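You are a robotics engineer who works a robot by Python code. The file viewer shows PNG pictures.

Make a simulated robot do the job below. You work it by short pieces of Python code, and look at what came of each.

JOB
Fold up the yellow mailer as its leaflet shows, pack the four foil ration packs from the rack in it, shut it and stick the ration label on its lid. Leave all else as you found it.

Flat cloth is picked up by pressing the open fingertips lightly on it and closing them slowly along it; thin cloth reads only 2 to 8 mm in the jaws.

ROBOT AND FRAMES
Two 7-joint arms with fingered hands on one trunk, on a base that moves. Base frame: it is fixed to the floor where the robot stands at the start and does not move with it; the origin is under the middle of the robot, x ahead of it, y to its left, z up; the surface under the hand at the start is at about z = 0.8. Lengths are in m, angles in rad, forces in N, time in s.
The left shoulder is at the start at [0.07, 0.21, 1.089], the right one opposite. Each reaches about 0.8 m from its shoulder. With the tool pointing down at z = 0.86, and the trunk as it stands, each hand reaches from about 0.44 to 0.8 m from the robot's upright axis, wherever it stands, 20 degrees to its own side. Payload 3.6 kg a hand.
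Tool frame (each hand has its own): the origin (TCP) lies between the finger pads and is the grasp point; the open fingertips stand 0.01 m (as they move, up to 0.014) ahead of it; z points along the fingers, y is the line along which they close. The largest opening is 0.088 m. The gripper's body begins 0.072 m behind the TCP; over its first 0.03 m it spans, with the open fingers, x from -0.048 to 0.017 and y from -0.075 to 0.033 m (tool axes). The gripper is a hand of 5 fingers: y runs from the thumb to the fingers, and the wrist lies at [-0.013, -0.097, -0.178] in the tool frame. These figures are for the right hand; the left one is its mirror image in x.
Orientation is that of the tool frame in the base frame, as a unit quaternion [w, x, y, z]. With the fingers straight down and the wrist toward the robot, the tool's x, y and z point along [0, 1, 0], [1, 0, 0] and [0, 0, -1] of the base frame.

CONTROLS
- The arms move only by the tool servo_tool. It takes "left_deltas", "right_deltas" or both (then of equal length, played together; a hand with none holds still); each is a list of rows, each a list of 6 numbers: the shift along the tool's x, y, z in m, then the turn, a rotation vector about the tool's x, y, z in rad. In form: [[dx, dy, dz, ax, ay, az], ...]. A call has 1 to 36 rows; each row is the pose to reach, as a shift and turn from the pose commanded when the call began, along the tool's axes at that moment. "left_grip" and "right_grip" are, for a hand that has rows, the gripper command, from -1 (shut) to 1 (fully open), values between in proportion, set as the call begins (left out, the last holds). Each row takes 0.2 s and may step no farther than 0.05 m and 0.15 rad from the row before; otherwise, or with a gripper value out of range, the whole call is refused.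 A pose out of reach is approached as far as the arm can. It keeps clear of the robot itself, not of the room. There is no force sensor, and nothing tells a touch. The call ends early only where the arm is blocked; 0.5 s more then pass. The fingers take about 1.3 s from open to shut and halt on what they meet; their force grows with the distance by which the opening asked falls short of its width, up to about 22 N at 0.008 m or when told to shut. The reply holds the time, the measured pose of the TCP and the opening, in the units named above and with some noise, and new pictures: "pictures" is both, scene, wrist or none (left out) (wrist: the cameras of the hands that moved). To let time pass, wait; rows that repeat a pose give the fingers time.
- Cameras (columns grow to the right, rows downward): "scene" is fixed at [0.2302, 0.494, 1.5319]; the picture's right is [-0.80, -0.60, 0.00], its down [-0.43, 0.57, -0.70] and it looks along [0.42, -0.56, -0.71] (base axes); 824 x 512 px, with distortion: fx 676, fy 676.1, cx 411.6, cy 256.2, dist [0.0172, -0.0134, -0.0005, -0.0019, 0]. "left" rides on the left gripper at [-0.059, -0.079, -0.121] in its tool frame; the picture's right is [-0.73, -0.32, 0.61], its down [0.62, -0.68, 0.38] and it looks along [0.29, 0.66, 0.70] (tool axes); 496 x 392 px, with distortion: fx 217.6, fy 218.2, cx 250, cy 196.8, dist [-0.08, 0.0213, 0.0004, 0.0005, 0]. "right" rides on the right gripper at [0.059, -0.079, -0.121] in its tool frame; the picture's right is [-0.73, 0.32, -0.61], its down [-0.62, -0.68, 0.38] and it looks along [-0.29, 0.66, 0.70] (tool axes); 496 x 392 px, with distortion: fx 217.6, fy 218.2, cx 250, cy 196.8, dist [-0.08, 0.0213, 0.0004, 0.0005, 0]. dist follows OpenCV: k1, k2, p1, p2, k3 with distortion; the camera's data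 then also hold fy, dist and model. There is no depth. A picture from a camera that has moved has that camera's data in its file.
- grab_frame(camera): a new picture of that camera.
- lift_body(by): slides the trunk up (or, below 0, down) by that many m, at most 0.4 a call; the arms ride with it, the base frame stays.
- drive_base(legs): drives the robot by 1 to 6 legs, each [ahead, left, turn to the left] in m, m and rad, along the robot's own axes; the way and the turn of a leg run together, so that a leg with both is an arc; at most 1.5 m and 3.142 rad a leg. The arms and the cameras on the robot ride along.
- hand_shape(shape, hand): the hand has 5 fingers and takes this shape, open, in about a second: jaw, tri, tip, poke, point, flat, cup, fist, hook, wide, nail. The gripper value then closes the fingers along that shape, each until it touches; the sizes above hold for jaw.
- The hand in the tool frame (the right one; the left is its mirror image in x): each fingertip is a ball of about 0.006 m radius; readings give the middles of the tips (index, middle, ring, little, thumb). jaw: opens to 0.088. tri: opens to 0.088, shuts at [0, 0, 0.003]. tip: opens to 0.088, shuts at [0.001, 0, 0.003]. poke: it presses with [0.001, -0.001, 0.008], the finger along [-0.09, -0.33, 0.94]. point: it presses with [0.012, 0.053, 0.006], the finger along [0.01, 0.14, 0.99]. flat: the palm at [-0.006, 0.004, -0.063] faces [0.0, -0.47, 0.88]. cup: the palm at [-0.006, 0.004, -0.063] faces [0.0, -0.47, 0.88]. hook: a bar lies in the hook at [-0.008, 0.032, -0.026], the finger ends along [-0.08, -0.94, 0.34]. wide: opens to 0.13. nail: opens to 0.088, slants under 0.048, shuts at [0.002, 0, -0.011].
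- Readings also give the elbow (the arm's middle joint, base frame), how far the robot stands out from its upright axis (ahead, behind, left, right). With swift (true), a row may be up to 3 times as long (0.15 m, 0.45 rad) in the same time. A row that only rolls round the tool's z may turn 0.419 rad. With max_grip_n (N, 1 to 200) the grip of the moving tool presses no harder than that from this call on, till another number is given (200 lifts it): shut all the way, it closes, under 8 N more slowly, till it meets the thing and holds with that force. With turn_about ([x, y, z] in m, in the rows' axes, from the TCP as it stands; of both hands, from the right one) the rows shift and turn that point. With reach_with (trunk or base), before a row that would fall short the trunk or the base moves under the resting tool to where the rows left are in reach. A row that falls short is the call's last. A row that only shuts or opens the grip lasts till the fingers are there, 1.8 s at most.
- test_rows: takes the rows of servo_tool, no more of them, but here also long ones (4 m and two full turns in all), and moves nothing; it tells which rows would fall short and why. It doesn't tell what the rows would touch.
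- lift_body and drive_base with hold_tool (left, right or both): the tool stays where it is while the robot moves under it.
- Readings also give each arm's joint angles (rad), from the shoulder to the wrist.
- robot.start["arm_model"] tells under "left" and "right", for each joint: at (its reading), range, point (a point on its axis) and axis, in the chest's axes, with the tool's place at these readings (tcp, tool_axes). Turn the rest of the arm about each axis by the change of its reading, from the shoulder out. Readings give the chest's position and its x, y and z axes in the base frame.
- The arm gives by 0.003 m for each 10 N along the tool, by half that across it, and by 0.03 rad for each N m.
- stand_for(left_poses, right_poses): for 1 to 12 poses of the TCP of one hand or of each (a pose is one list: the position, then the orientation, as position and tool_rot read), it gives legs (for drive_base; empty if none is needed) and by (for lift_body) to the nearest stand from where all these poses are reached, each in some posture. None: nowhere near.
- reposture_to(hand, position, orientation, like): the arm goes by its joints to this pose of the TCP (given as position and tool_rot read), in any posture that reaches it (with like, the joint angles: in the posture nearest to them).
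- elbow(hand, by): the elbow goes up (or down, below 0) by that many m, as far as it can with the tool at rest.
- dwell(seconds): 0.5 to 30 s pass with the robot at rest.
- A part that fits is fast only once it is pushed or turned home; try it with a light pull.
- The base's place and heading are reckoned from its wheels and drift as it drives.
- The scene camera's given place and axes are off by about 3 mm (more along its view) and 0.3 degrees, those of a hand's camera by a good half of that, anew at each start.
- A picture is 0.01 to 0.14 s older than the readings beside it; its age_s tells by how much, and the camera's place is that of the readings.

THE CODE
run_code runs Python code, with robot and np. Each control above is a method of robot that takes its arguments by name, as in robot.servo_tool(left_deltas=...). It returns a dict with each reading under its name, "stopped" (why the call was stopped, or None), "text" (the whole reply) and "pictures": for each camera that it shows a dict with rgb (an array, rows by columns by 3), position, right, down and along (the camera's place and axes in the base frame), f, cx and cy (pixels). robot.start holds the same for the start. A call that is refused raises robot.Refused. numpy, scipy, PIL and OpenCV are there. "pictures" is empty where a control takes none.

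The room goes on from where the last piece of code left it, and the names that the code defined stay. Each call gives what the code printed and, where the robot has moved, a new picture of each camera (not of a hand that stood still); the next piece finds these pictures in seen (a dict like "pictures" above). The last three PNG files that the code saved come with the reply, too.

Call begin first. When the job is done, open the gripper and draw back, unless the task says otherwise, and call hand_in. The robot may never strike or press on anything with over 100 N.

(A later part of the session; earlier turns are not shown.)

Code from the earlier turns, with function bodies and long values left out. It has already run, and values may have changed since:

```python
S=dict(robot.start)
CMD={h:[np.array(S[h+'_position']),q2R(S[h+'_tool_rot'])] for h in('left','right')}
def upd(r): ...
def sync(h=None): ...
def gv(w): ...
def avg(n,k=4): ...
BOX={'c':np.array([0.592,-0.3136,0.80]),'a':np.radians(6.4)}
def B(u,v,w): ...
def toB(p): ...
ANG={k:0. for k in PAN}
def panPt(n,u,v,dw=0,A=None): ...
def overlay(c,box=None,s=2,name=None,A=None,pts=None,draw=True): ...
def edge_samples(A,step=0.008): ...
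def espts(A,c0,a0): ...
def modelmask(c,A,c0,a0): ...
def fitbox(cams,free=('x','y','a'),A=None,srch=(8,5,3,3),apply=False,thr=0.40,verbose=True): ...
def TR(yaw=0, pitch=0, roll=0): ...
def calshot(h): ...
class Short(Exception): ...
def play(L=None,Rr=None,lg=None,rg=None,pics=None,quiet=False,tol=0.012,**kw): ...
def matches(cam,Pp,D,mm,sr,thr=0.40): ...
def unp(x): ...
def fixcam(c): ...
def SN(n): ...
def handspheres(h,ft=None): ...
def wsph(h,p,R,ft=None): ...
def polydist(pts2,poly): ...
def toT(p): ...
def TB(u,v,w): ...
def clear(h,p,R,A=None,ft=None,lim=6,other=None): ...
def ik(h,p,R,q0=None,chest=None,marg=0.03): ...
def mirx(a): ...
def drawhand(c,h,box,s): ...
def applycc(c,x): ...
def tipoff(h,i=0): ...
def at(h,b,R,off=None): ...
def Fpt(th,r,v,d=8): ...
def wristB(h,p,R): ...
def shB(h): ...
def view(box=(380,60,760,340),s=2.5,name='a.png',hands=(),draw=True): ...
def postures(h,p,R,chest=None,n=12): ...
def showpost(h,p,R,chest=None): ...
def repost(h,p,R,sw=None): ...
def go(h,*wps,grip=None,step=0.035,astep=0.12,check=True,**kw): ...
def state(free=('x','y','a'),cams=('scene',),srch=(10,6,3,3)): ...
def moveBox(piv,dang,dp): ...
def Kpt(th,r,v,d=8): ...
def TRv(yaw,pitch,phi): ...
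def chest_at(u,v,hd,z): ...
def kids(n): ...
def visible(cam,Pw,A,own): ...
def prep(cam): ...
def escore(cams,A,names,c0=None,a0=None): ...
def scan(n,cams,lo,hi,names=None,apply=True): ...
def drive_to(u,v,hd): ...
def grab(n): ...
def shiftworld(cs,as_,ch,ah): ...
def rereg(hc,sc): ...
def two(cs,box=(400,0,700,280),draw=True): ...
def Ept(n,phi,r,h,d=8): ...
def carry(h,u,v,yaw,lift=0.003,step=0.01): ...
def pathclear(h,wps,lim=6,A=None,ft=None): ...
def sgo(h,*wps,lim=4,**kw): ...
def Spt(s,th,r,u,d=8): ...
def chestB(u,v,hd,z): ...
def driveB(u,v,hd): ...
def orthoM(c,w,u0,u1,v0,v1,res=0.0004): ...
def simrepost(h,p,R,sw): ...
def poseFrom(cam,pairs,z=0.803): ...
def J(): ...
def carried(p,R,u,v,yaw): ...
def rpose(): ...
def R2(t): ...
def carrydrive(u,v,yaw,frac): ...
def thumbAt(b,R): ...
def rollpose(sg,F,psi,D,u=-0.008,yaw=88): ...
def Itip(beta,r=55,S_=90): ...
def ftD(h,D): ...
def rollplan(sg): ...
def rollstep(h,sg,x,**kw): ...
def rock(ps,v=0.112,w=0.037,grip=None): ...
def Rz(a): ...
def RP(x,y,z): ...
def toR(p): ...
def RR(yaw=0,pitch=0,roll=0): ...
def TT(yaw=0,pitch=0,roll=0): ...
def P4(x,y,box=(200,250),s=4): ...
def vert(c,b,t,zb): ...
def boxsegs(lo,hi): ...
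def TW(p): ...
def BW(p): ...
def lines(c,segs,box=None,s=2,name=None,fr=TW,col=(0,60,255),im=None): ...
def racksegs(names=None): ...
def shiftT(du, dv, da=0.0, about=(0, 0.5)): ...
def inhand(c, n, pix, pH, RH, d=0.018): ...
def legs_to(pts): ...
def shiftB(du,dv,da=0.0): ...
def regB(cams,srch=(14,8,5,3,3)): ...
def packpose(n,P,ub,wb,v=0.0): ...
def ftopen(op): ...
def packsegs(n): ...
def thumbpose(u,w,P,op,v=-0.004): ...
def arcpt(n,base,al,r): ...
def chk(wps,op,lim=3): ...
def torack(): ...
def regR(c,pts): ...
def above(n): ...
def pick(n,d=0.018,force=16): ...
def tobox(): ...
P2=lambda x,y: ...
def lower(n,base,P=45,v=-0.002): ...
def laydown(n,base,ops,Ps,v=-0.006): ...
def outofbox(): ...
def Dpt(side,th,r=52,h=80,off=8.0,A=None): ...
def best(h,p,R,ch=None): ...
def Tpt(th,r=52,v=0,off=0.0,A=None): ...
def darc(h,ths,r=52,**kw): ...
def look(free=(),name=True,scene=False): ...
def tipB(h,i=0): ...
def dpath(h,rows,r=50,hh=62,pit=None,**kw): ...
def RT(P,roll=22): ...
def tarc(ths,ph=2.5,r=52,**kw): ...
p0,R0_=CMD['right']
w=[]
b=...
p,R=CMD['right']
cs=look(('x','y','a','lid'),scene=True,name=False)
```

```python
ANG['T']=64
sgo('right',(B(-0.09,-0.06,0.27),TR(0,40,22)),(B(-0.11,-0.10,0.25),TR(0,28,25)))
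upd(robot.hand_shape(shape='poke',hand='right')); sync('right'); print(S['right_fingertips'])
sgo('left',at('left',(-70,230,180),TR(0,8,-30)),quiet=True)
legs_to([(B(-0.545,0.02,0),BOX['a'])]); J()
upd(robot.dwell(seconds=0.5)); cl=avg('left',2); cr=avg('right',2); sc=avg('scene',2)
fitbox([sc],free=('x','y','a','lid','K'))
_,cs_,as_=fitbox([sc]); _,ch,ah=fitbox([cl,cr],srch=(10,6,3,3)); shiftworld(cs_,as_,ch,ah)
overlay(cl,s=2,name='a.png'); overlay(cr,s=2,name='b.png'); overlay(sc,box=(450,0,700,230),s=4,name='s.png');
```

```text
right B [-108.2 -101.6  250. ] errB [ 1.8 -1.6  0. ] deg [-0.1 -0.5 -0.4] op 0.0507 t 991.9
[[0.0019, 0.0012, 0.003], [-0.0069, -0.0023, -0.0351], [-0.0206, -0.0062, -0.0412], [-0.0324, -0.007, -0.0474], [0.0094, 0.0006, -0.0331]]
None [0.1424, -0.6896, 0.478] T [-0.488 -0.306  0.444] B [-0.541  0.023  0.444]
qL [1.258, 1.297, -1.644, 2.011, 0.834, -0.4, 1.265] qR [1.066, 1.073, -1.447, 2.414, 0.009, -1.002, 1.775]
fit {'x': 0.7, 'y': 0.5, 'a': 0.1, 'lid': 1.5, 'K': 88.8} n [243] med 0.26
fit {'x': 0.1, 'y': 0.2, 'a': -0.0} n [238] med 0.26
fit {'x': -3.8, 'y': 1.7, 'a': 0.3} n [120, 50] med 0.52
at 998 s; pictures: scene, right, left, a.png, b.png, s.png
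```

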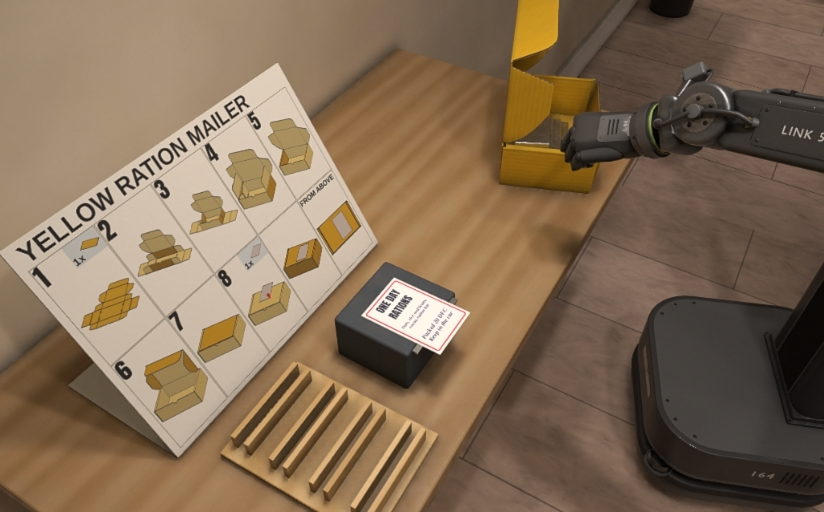

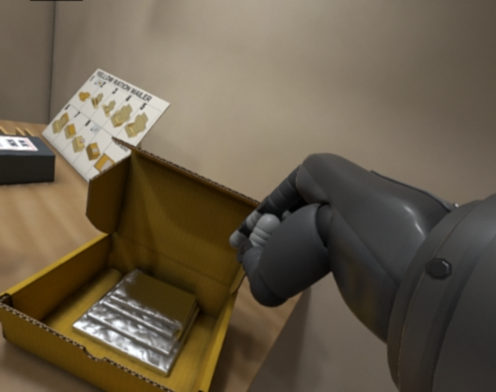

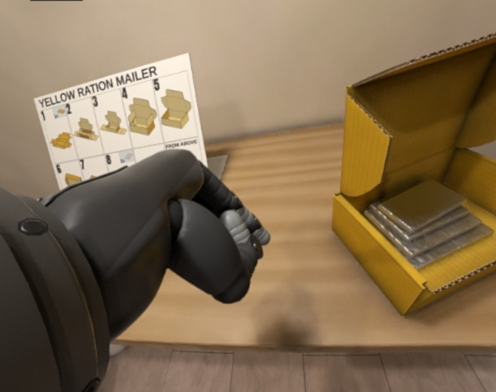

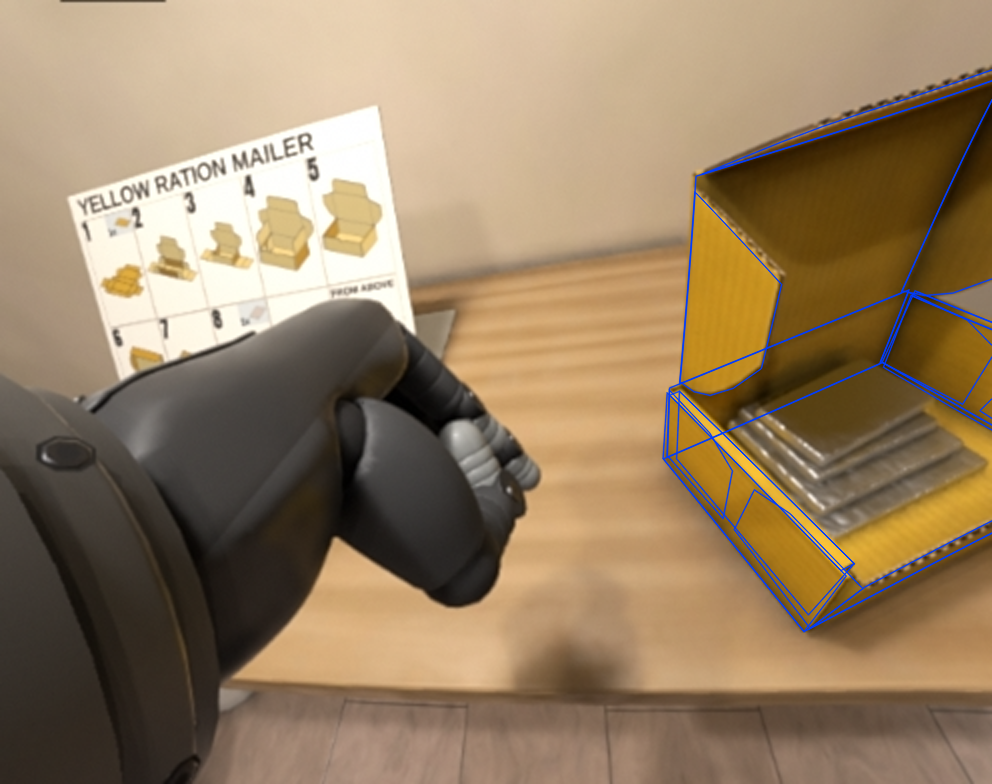

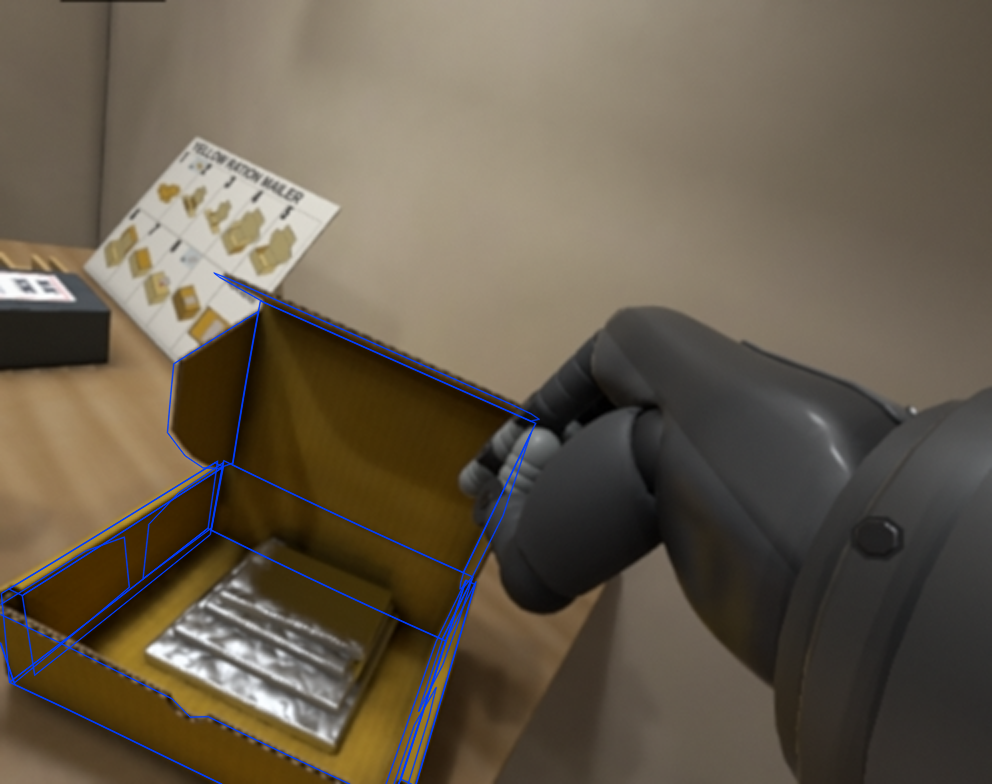

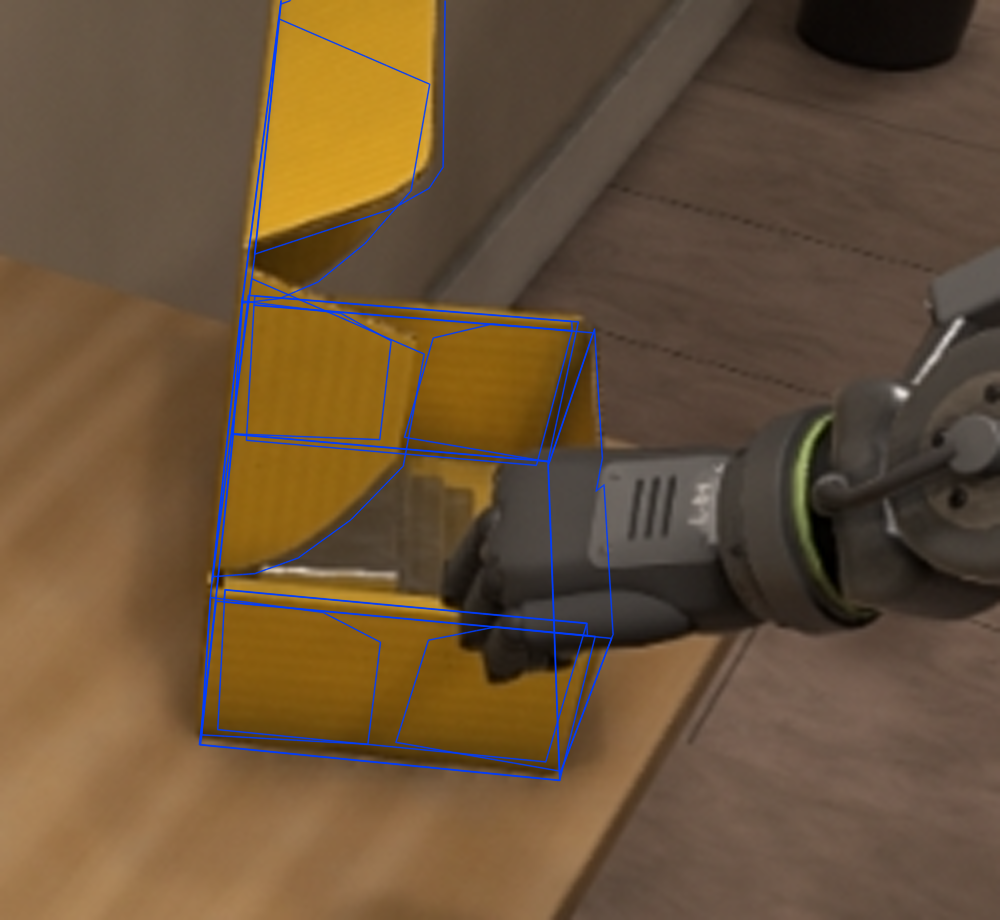

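```python
ANG.update(K=88.3,lid=2.0,T=63,F=84)
print('F top inner',panPt('F',-148,50,1.5)*1e3,'outer',panPt('F',-148,50,-1.5)*1e3,'K outer',panPt('K',135,100,-1.5)*1e3)
PATH=[(2,60,40,15),(4,68,40,17),(12,76,39,20),(22,83,38,25),(32,89,37,30),(42,95,36,36),(50,100,35,42),(56,102,34,46),(60,102,33.5,48),(64,102,33,50),(68,101,33,52),(72,100,33,54)]
def tpose(ph,th,r,P,v=55,roll=22):
    b,AA=Tpt(th,r=r,v=v,off=8.0,A=dict(ANG,lid=ph)); return at('right',b,TR(0,P,roll)),b,AA
for row in PATH:
    q,b,AA=tpose(*row); tip=panPt('T',364,0,-1.5,AA)*1e3
    o={k:v for k,v in clear('right',*q,A=AA,lim=6).items() if k!='T/tip0'}
    print(row,'finger',b.round(0),'tip',tip[[0,2]].round(0),o,[a for a,m in best('right',*q)])
bK=panPt('K',135,99,-8.5)*1e3
for P_,roll in[(0,-65),(-8,-65),(-8,-55),(0,-50)]:
    q=at('left',bK,TR(0,P_,roll)); print(P_,roll,bK,clear('left',*q,lim=5),best('left',*q))
```

```text
F top inner [-80.2433  50.      75.2514] outer [-83.2269  50.      74.9378] K outer [ 77.7941 100.      61.9289]
(2, 60, 40, 15) finger [ 45.  55. 248.] tip [ 16. 257.] {'T/f3': 5} [20, 40, 60, 80, 100, 120, 140]
(4, 68, 40, 17) finger [ 36.  55. 242.] tip [  6. 246.] {} [20, 40, 60, 80, 100, 120, 140]
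(12, 76, 39, 20) finger [ 13.  55. 229.] tip [-19. 225.] {} [20, 40, 60, 80, 100, 120, 140]
(22, 83, 38, 25) finger [-12.  55. 211.] tip [-42. 197.] {'T/f0': 6} [20, 40, 60, 80, 100, 120, 140]
(32, 89, 37, 30) finger [-32.  55. 190.] tip [-58. 168.] {'T/f0': 5} [20, 40, 60, 80, 100, 120, 140]
(42, 95, 36, 36) finger [-47.  55. 167.] tip [-67. 138.] {'T/f0': 4} [20, 40, 60, 80]
(50, 100, 35, 42) finger [-56.  55. 147.] tip [-69. 114.] {'T/f0': 3} [20, 40, 60, 80]
(56, 102, 34, 46) finger [-61.  55. 133.] tip [-70.  98.] {'T/f0': 3, 'T/f2': 5} [20, 40, 60, 80]
(60, 102, 33.5, 48) finger [-65.  55. 124.] tip [-71.  87.] {'T/f0': 3, 'T/f2': 5} [20, 40, 60, 80]
(64, 102, 33, 50) finger [-67.  55. 114.] tip [-71.  77.] {'T/f0': 3, 'T/f1': 5, 'T/f2': 4} [20, 40, 60]
(68, 101, 33, 52) finger [-70.  55. 104.] tip [-72.  67.] {'lid/f1': 6, 'T/f0': 2, 'T/f1': 5, 'T/f2': 3} [20, 40, 60]
(72, 100, 33, 54) finger [-72.  55.  94.] tip [-72.  57.] {'lid/f1': 5, 'T/f0': 2, 'T/f1': 4, 'T/f2': 3} [20, 40, 60]
0 -65 [84.7911 99.     61.7212] {'K/f0': 4, 'K/tip0': 1} [(20, 0.6), (40, 0.74), (60, 0.16), (80, 0.49), (100, 0.85), (120, 0.46), (140, 0.09)]
-8 -65 [84.7911 99.     61.7212] {'K/f0': 4, 'K/tip0': 1} [(20, 0.55), (40, 0.71), (60, 0.79), (80, 0.26)]
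-8 -55 [84.7911 99.     61.7212] {'K/f0': 5, 'K/tip0': 1} [(20, 0.51), (40, 0.68), (60, 0.86), (80, 0.78), (100, 0.07)]
0 -50 [84.7911 99.     61.7212] {'K/f0': 4, 'K/tip0': 1} [(20, 0.59), (40, 0.77), (60, 0.9), (80, 0.98)]
at 998 s; pictures: none, as the robot has not moved
```

```python
RK=TR(0,-5,-60)
sgo('left',at('left',(20,215,135),TR(0,0,-48)),at('left',(100,170,80),RK),at('left',(98,108,63),RK),lim=3,step=0.025); go('left',at('left',bK+[0.5,0,0],RK),step=0.005); J()
q,b,AA=tpose(2,60,40,15)
sgo('right',at('right',(-50,0,290),TR(0,22,22)),at('right',b+[0,0,28],TR(0,15,22)),lim=3,step=0.025); go('right',at('right',b+[2,0,4],TR(0,15,22)),step=0.008); J()
cs=look(('x','y','a'),scene=True)
```

```text
left B [ 95.8 111.8  64.7] errB [-1.1 -0.1  1.3] deg [ 0.2  0.1 -0.1] op 0.0001 t 1000.3
left B [ 84.9 102.3  62.2] errB [ 0.7 -0.6  0.1] deg [ 0.2  0.1 -0.1] op 0.0001 t 1001.8
qL [0.853, 0.552, -1.257, 1.047, 2.311, -0.367, -0.082] qR [1.068, 1.075, -1.447, 2.417, 0.01, -1.004, 1.775]
right B [ 43.3  52.5 278.4] errB [-0.1  0.5  1.1] deg [-0.1  0.1 -0.1] op 0.0 t 1004.2
right B [ 44.2  51.1 252.7] errB [-1.3 -0.8 -0.6] deg [-0.1  0.2 -0.1] op 0.0 t 1005.5
qL [0.848, 0.548, -1.251, 1.04, 2.313, -0.368, -0.091] qR [1.274, 0.456, -1.408, 1.805, 0.476, -1.119, 1.562]
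fit {'x': 0.7, 'y': -1.6, 'a': -0.1} n [38, 30, 149] med 0.34
at 1006 s; pictures: scene, right, left, a.png, b.png
```

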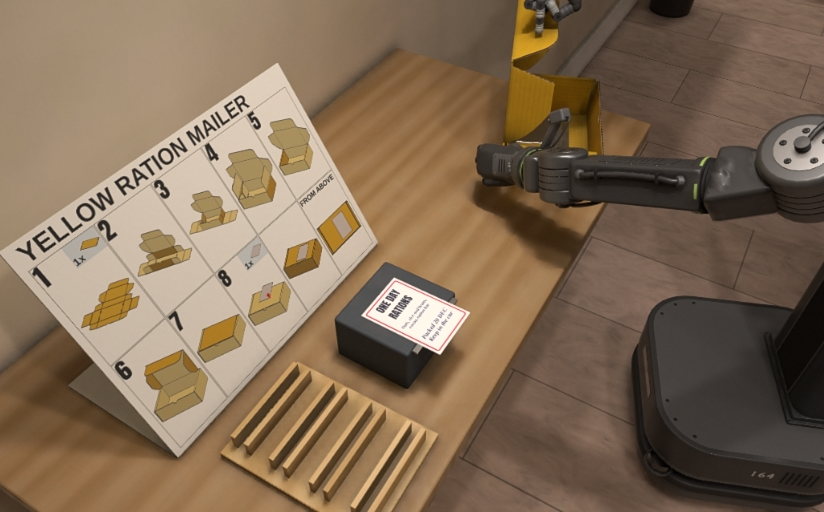

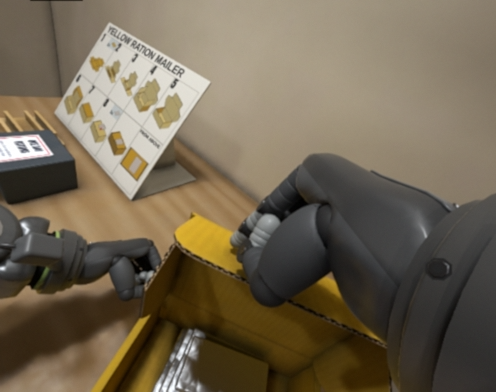

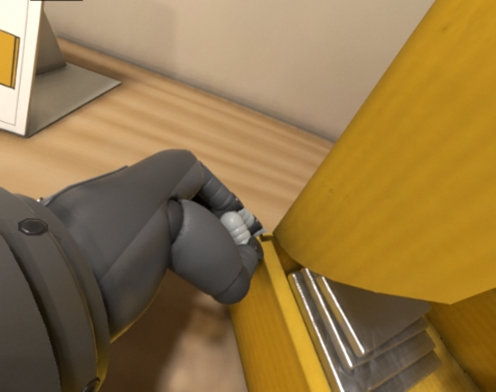

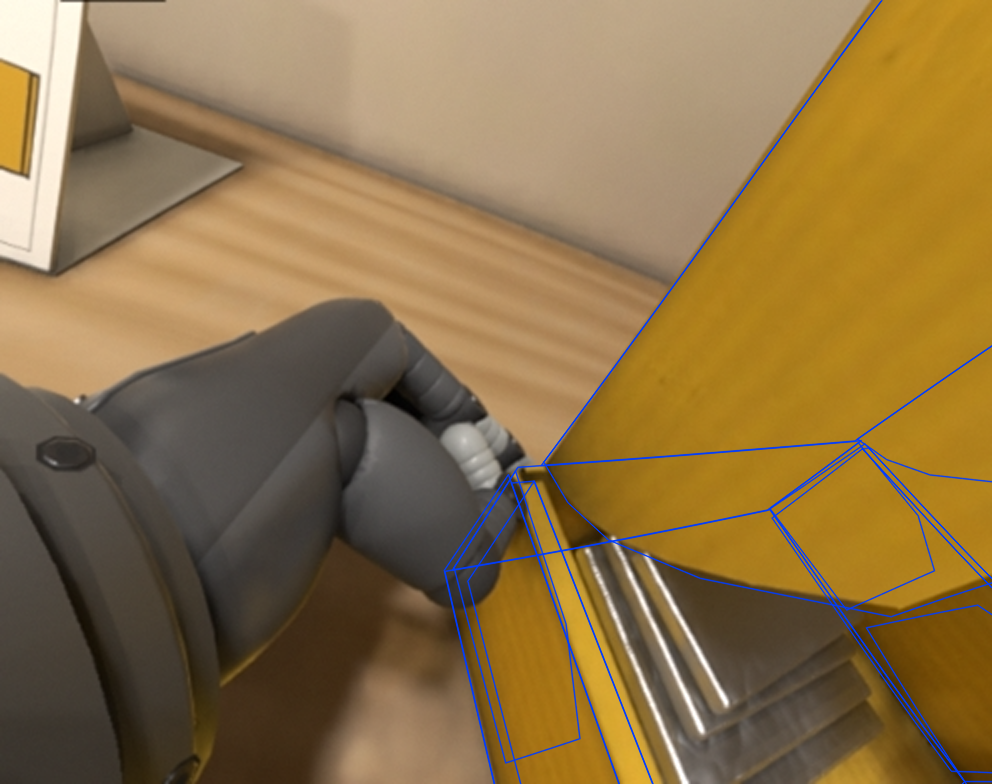

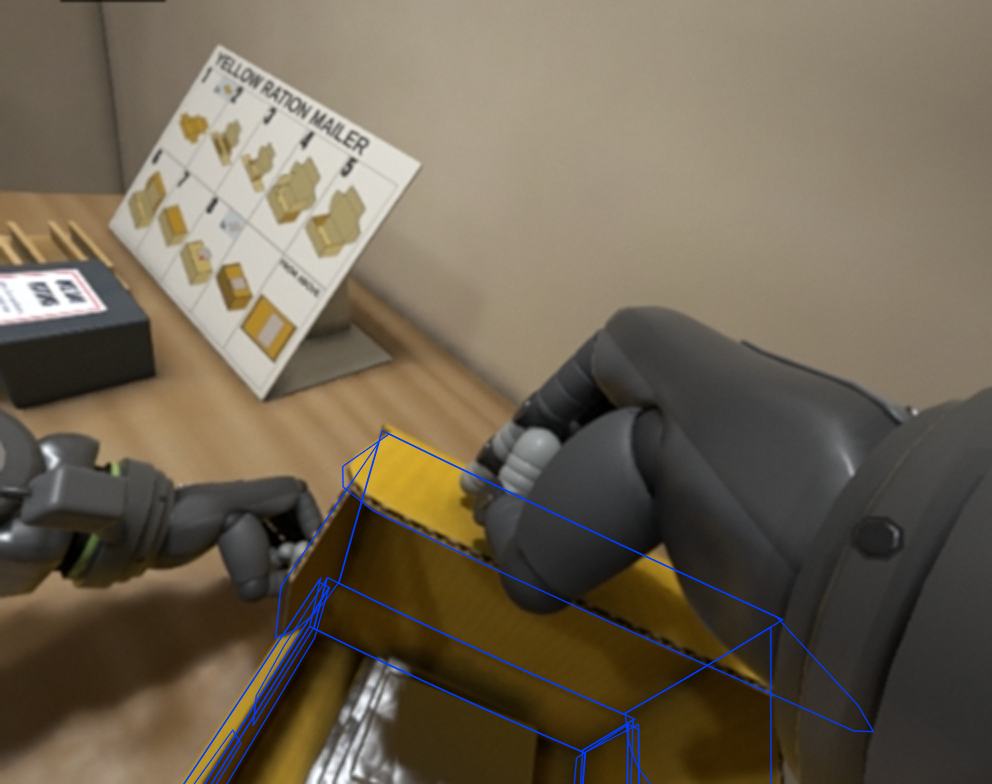

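```python
oR=tipoff('right')
def tpose(ph,th,r,P,v=55,roll=22):
    b,AA=Tpt(th,r=r,v=v,off=8.0,A=dict(ANG,lid=ph)); return at('right',b,TR(0,P,roll),oR),b,AA
def tgo(rows,**kw):
    go('right',*[tpose(*r)[0] for r in rows],step=0.006,astep=0.05,**kw); ANG.update(lid=rows[-1][0],T=rows[-1][1])
def tlook():
    cs=look(scene=True,name=False); fitbox(cs,free=('x','y','a','lid','T'),apply=True,srch=(8,5,3,3))
    overlay(cs[0],s=2,name='a.png'); overlay(cs[1],s=2,name='b.png'); overlay(cs[2],box=(450,0,700,230),s=4,name='s.png')
    print('tip',(panPt('T',364,0,-1.5)*1e3).round(0),'finger',tipB('right').round(0)); return cs
tgo([(2,60,40,15),(4,68,40,17),(12,75,39,20),(22,82,38,25),(32,88,37,30)]); J(); cs=tlook()
```

```text
right B [-35.5  52.6 194.6] errB [-1.1  0.6  2.7] deg [-0.1 -0.  -0.3] op 0.0 t 1010.2
qL [0.852, 0.548, -1.255, 1.042, 2.313, -0.368, -0.086] qR [1.016, 0.52, -1.552, 2.08, -0.178, -1.253, 1.792]
fit {'x': -3.8, 'y': -2.6, 'a': -0.1, 'lid': 29.9, 'T': 88.9} n [42, 34, 99] med 0.69
tip [-54.   0. 173.] finger [-30.  56. 192.]
at 1011 s; pictures: scene, right, a.png, b.png, s.png
```

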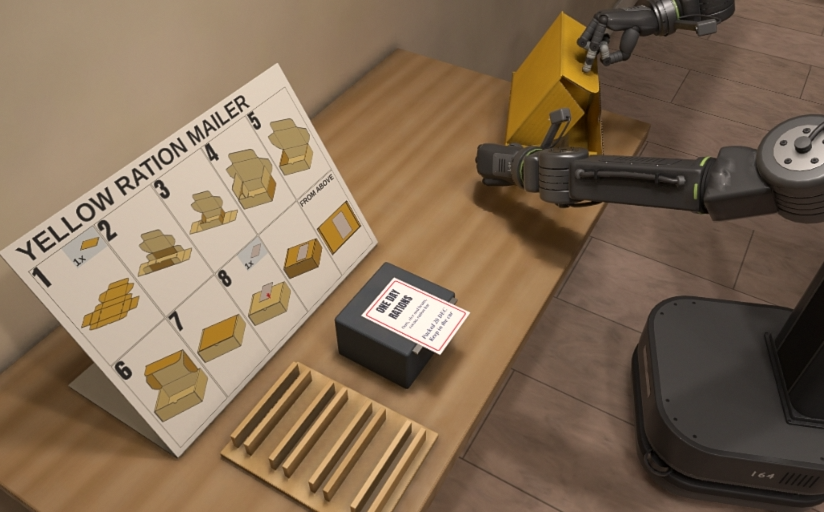

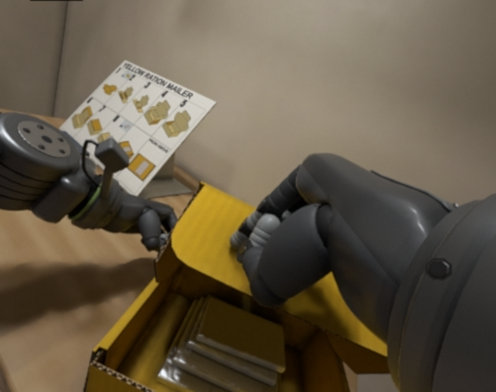

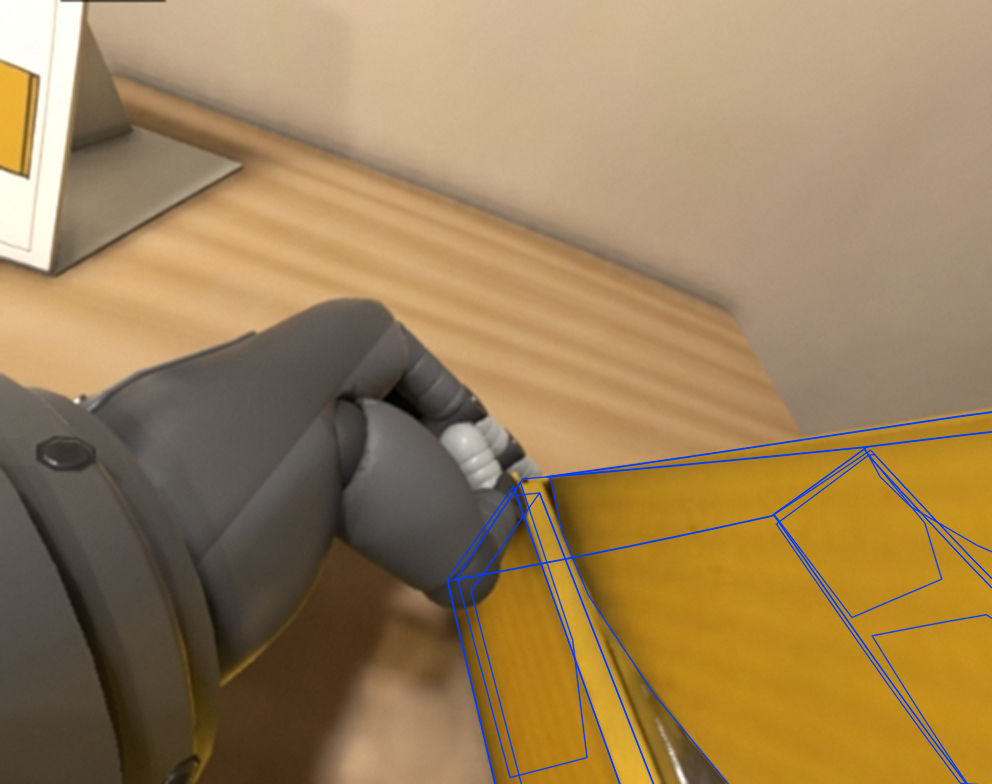

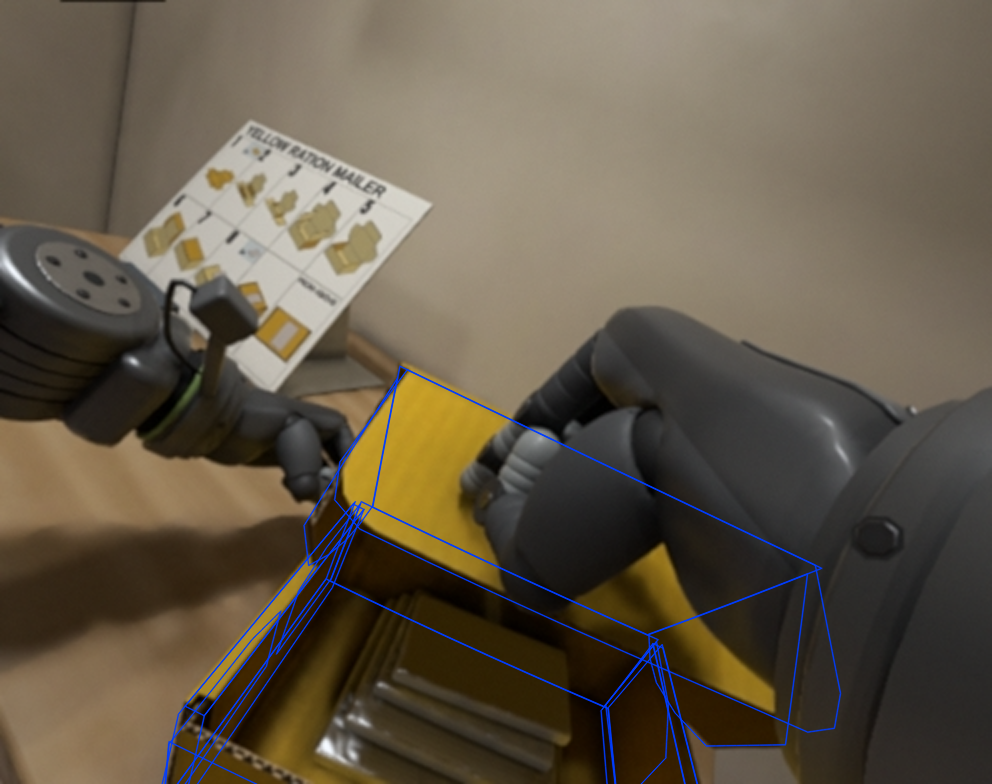

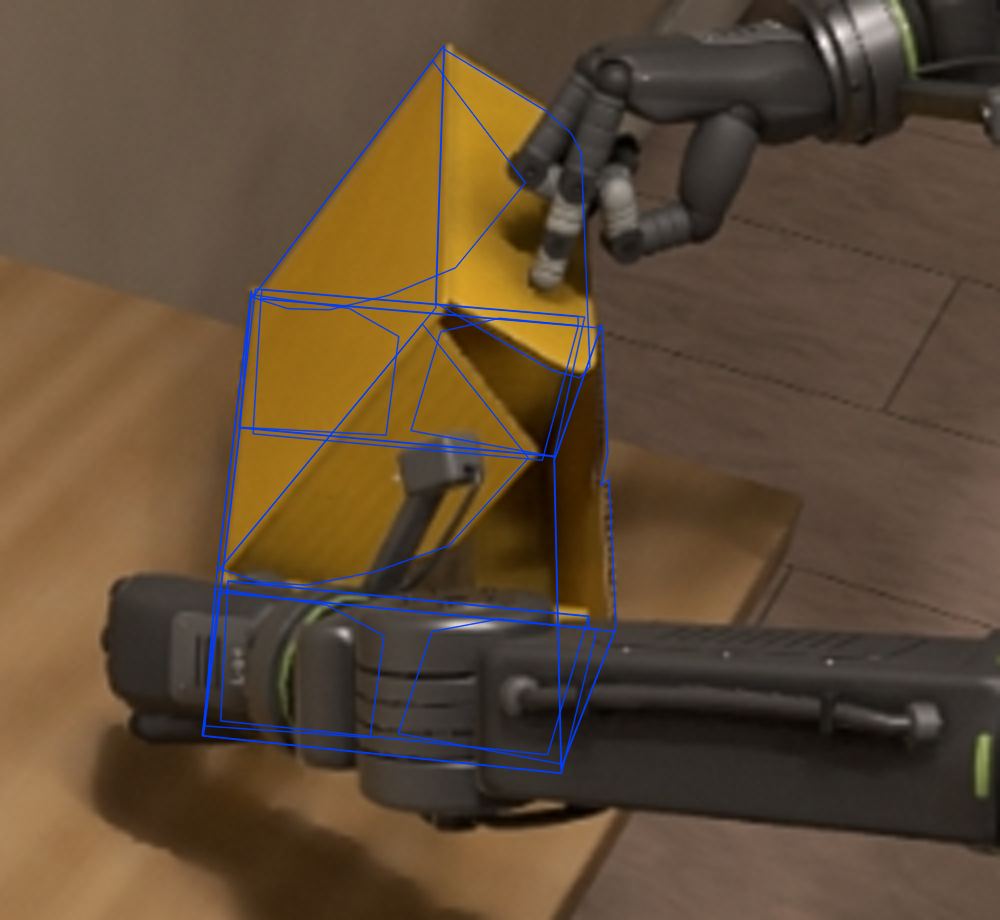

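```python
BOX['c']=BOX['c']+np.array([0.0028,0.0020,0])
def tlook(free=('lid','T')):
    cs=look(scene=True,name=False); fitbox(cs,free=free,apply=True,srch=(8,5,3,3))
    overlay(cs[0],s=2,name='a.png'); overlay(cs[1],s=2,name='b.png'); overlay(cs[2],box=(450,0,700,230),s=4,name='s.png',draw=False)
    print('tip',(panPt('T',364,0,-1.5)*1e3).round(0),'finger',tipB('right').round(0)); return cs
tgo([(42,94,36,36),(50,98,35,42),(57,100,34,46)]); J(); cs=tlook()
```

```text
right B [-67.   53.2 130.9] errB [-1.6  1.3 -0.9] deg [0.1 0.2 0.2] op 0.0 t 1013.7
qL [0.853, 0.55, -1.257, 1.044, 2.311, -0.367, -0.082] qR [0.71, 0.504, -1.606, 1.955, -0.831, -1.201, 1.927]
fit {'lid': 55.7, 'T': 89.7} n [20, 7, 109] med 1.38
tip [-82.   0. 106.] finger [-75.  56. 127.]
at 1014 s; pictures: scene, right, a.png, b.png, s.png
```

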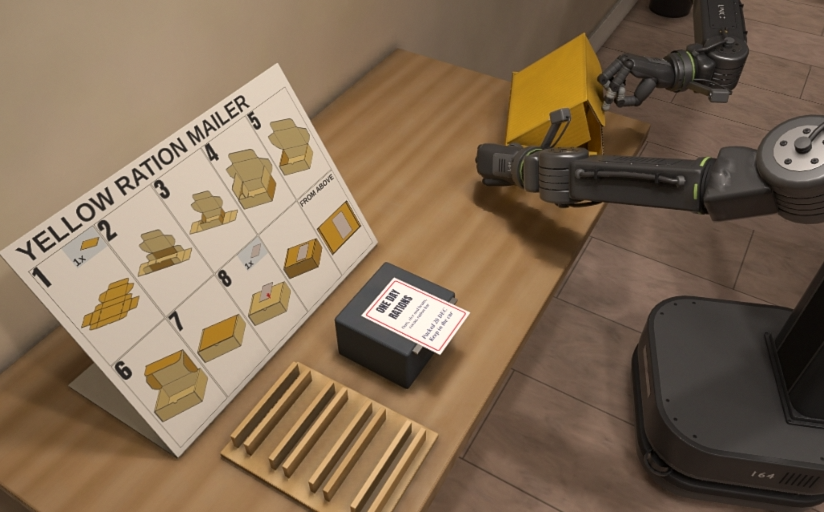

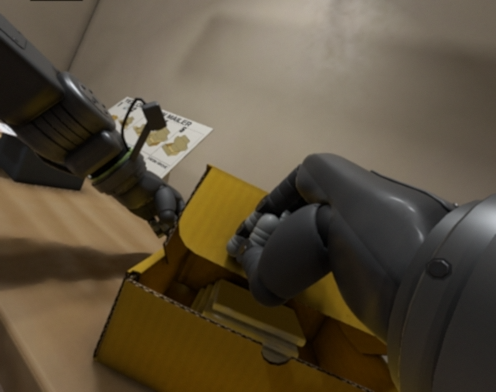

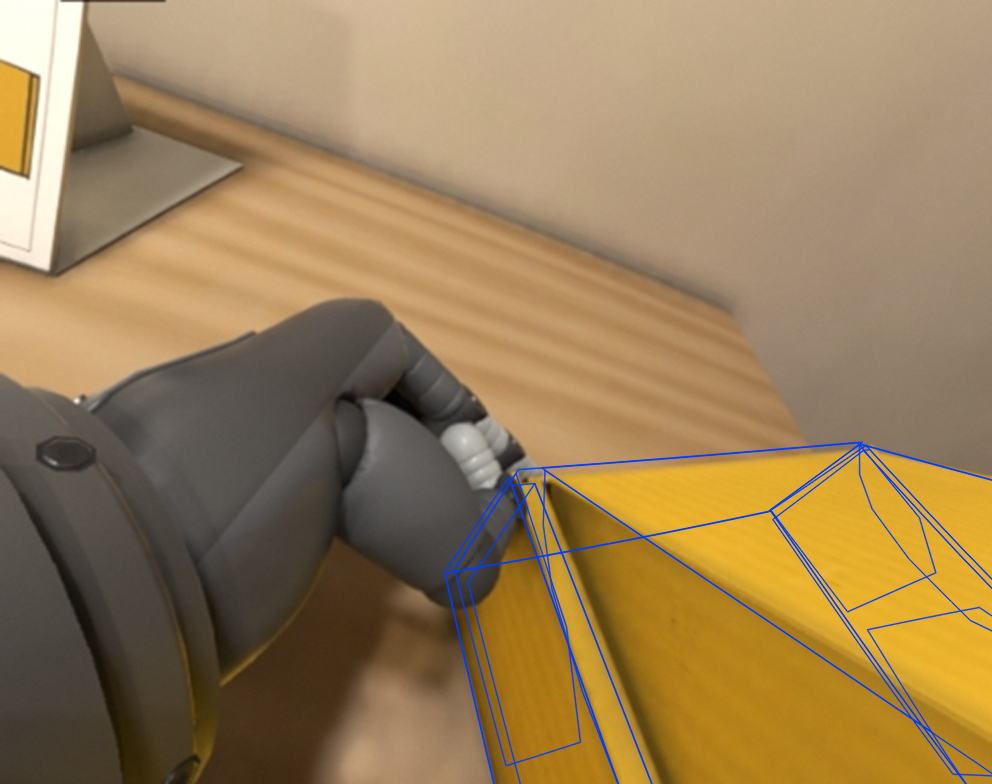

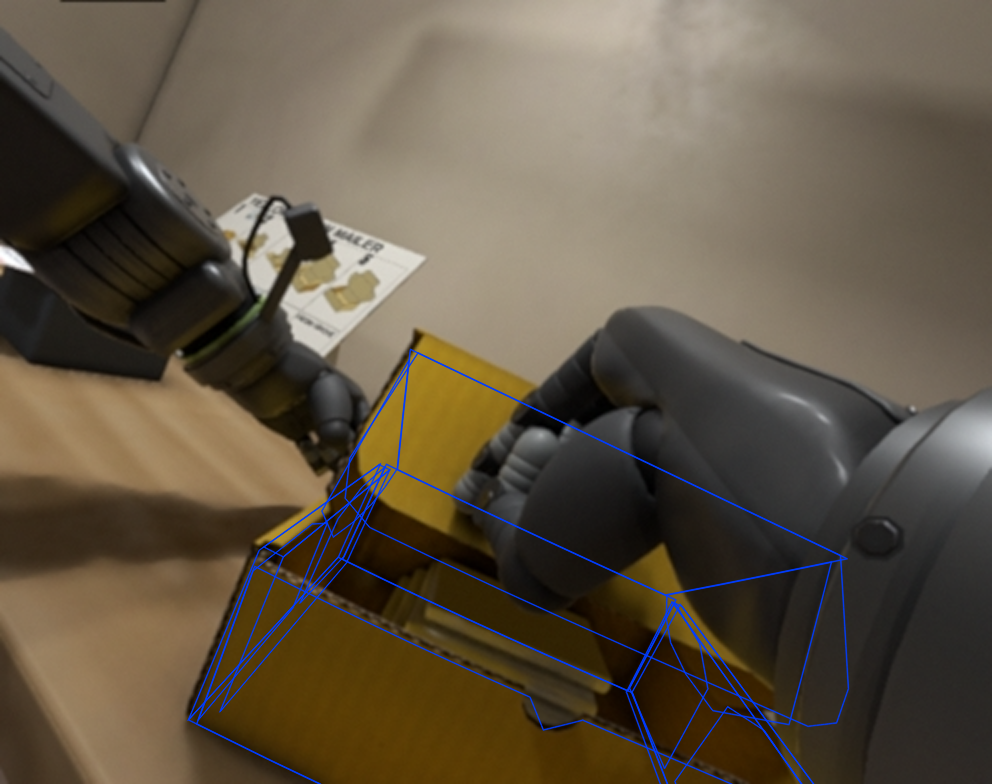

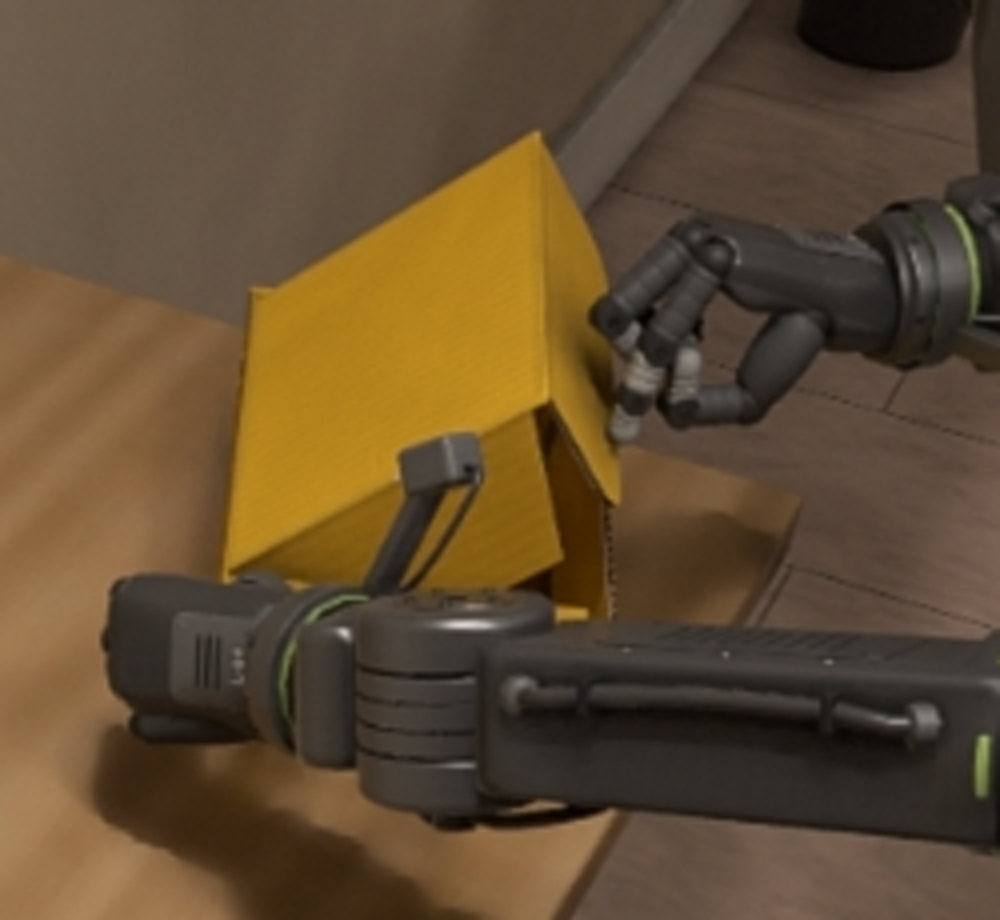

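```python
cs=[avg('left',2),avg('right',2),avg('scene',3)]
ANG.update(K=91,lid=48,T=93)
fitbox(cs,free=('x','y','a','K','lid','T'),apply=True,srch=(6,4,3,3))
print('tip',(panPt('T',364,0,-1.5)*1e3).round(0),'crease',(panPt('T',294,0,0)*1e3).round(0),'finger',tipB('right').round(0),S['right_fingertips'][0],tipB('left'))
overlay(cs[0],s=2,name='a.png'); overlay(cs[1],s=2,name='b.png'); overlay(cs[2],box=(450,0,700,230),s=4,name='s.png');
```

```text
fit {'x': 0.6, 'y': 0.1, 'a': -0.5, 'K': 92.0, 'lid': 47.9, 'T': 94.6} n [75, 20, 109] med 0.41
tip [-80.   0. 114.] crease [-38.   0. 170.] finger [-76.  56. 127.] [0.004, -0.0084, -0.0021] [ 84.2358 102.1896  62.1429]
at 1014 s; pictures: a.png, b.png, s.png
```

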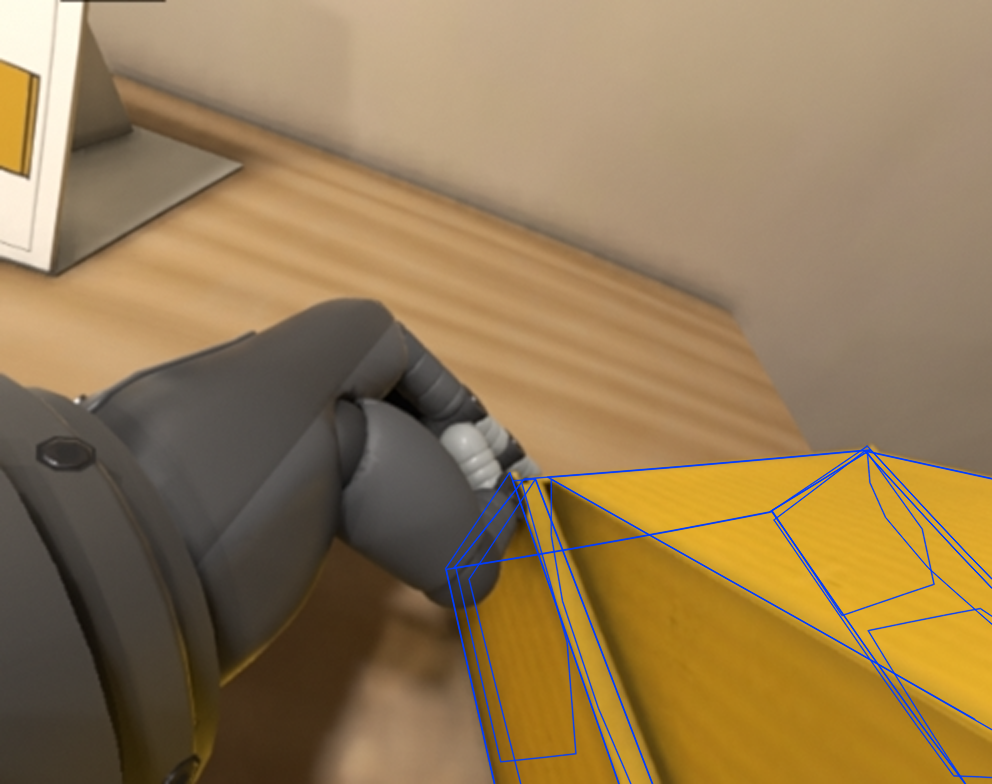

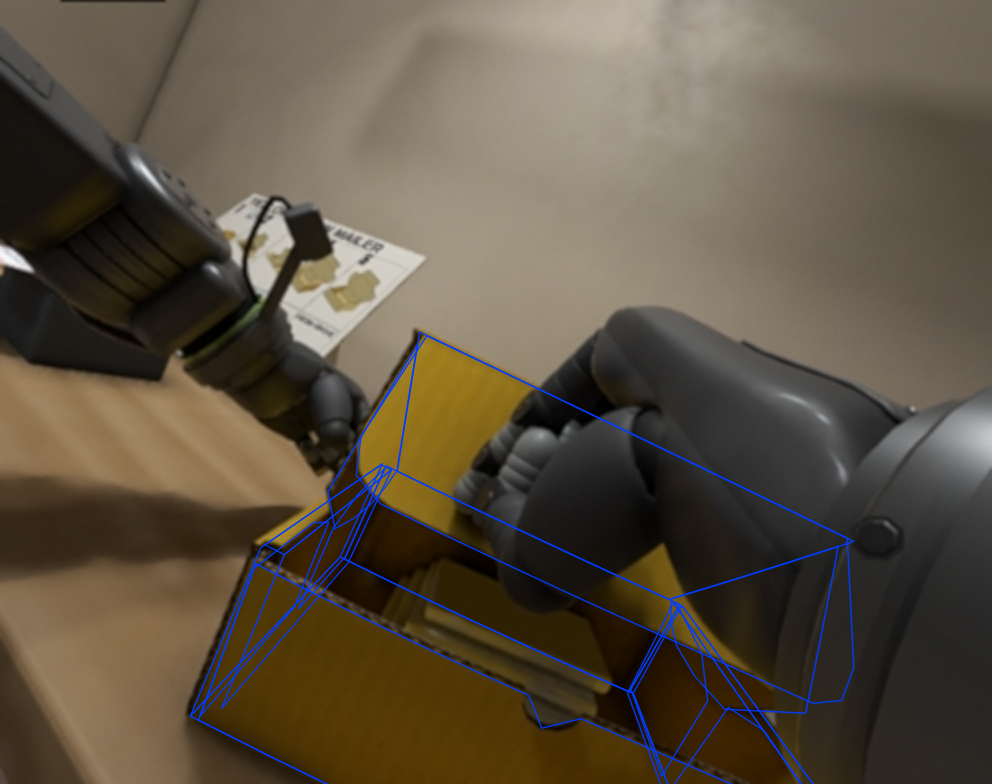

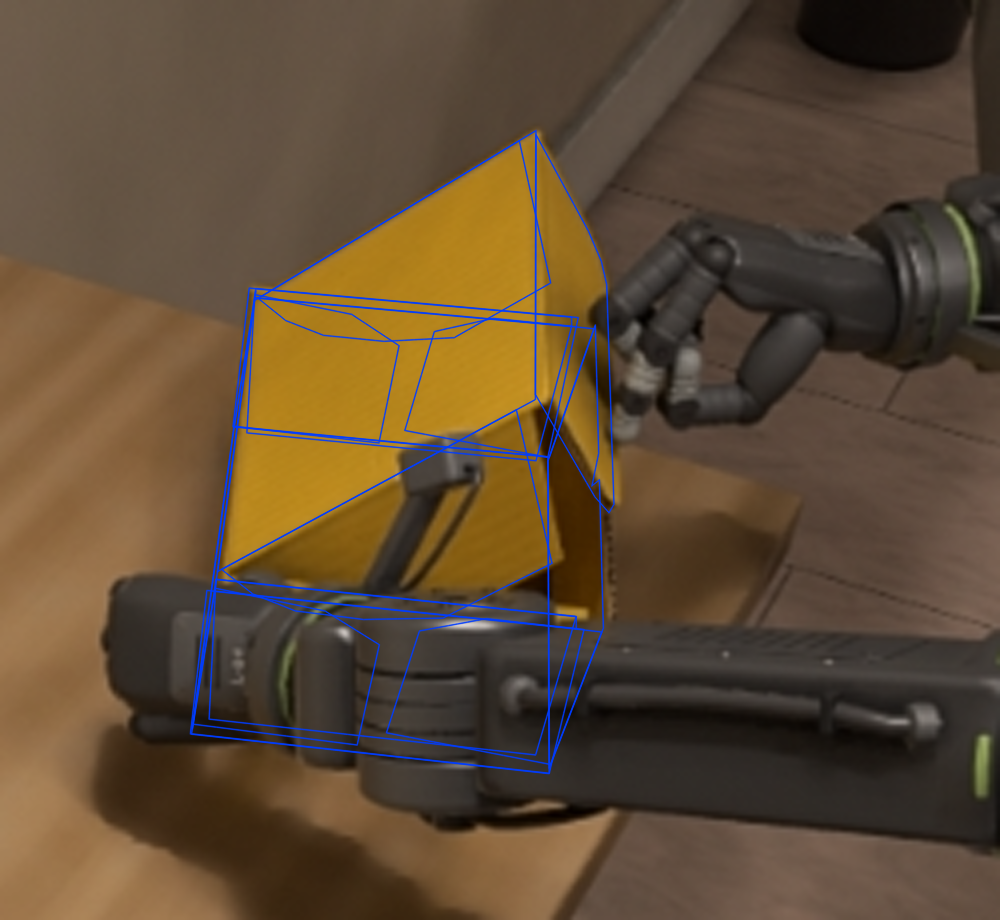

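```python
c=avg('right',6); c2=dict(c); c2['rgb']=np.clip((c['rgb'].astype(float)/255)**0.55*255*1.15,0,255).astype(np.uint8)
overlay(c2,box=(270,270,420,392),s=7,name='a.png',draw=False)
overlay(c2,box=(270,270,420,392),s=7,name='b.png')
overlay(c2,box=(110,200,240,320),s=7,name='s.png',draw=False);
```

```text
at 1014 s; pictures: a.png, b.png, s.png
```

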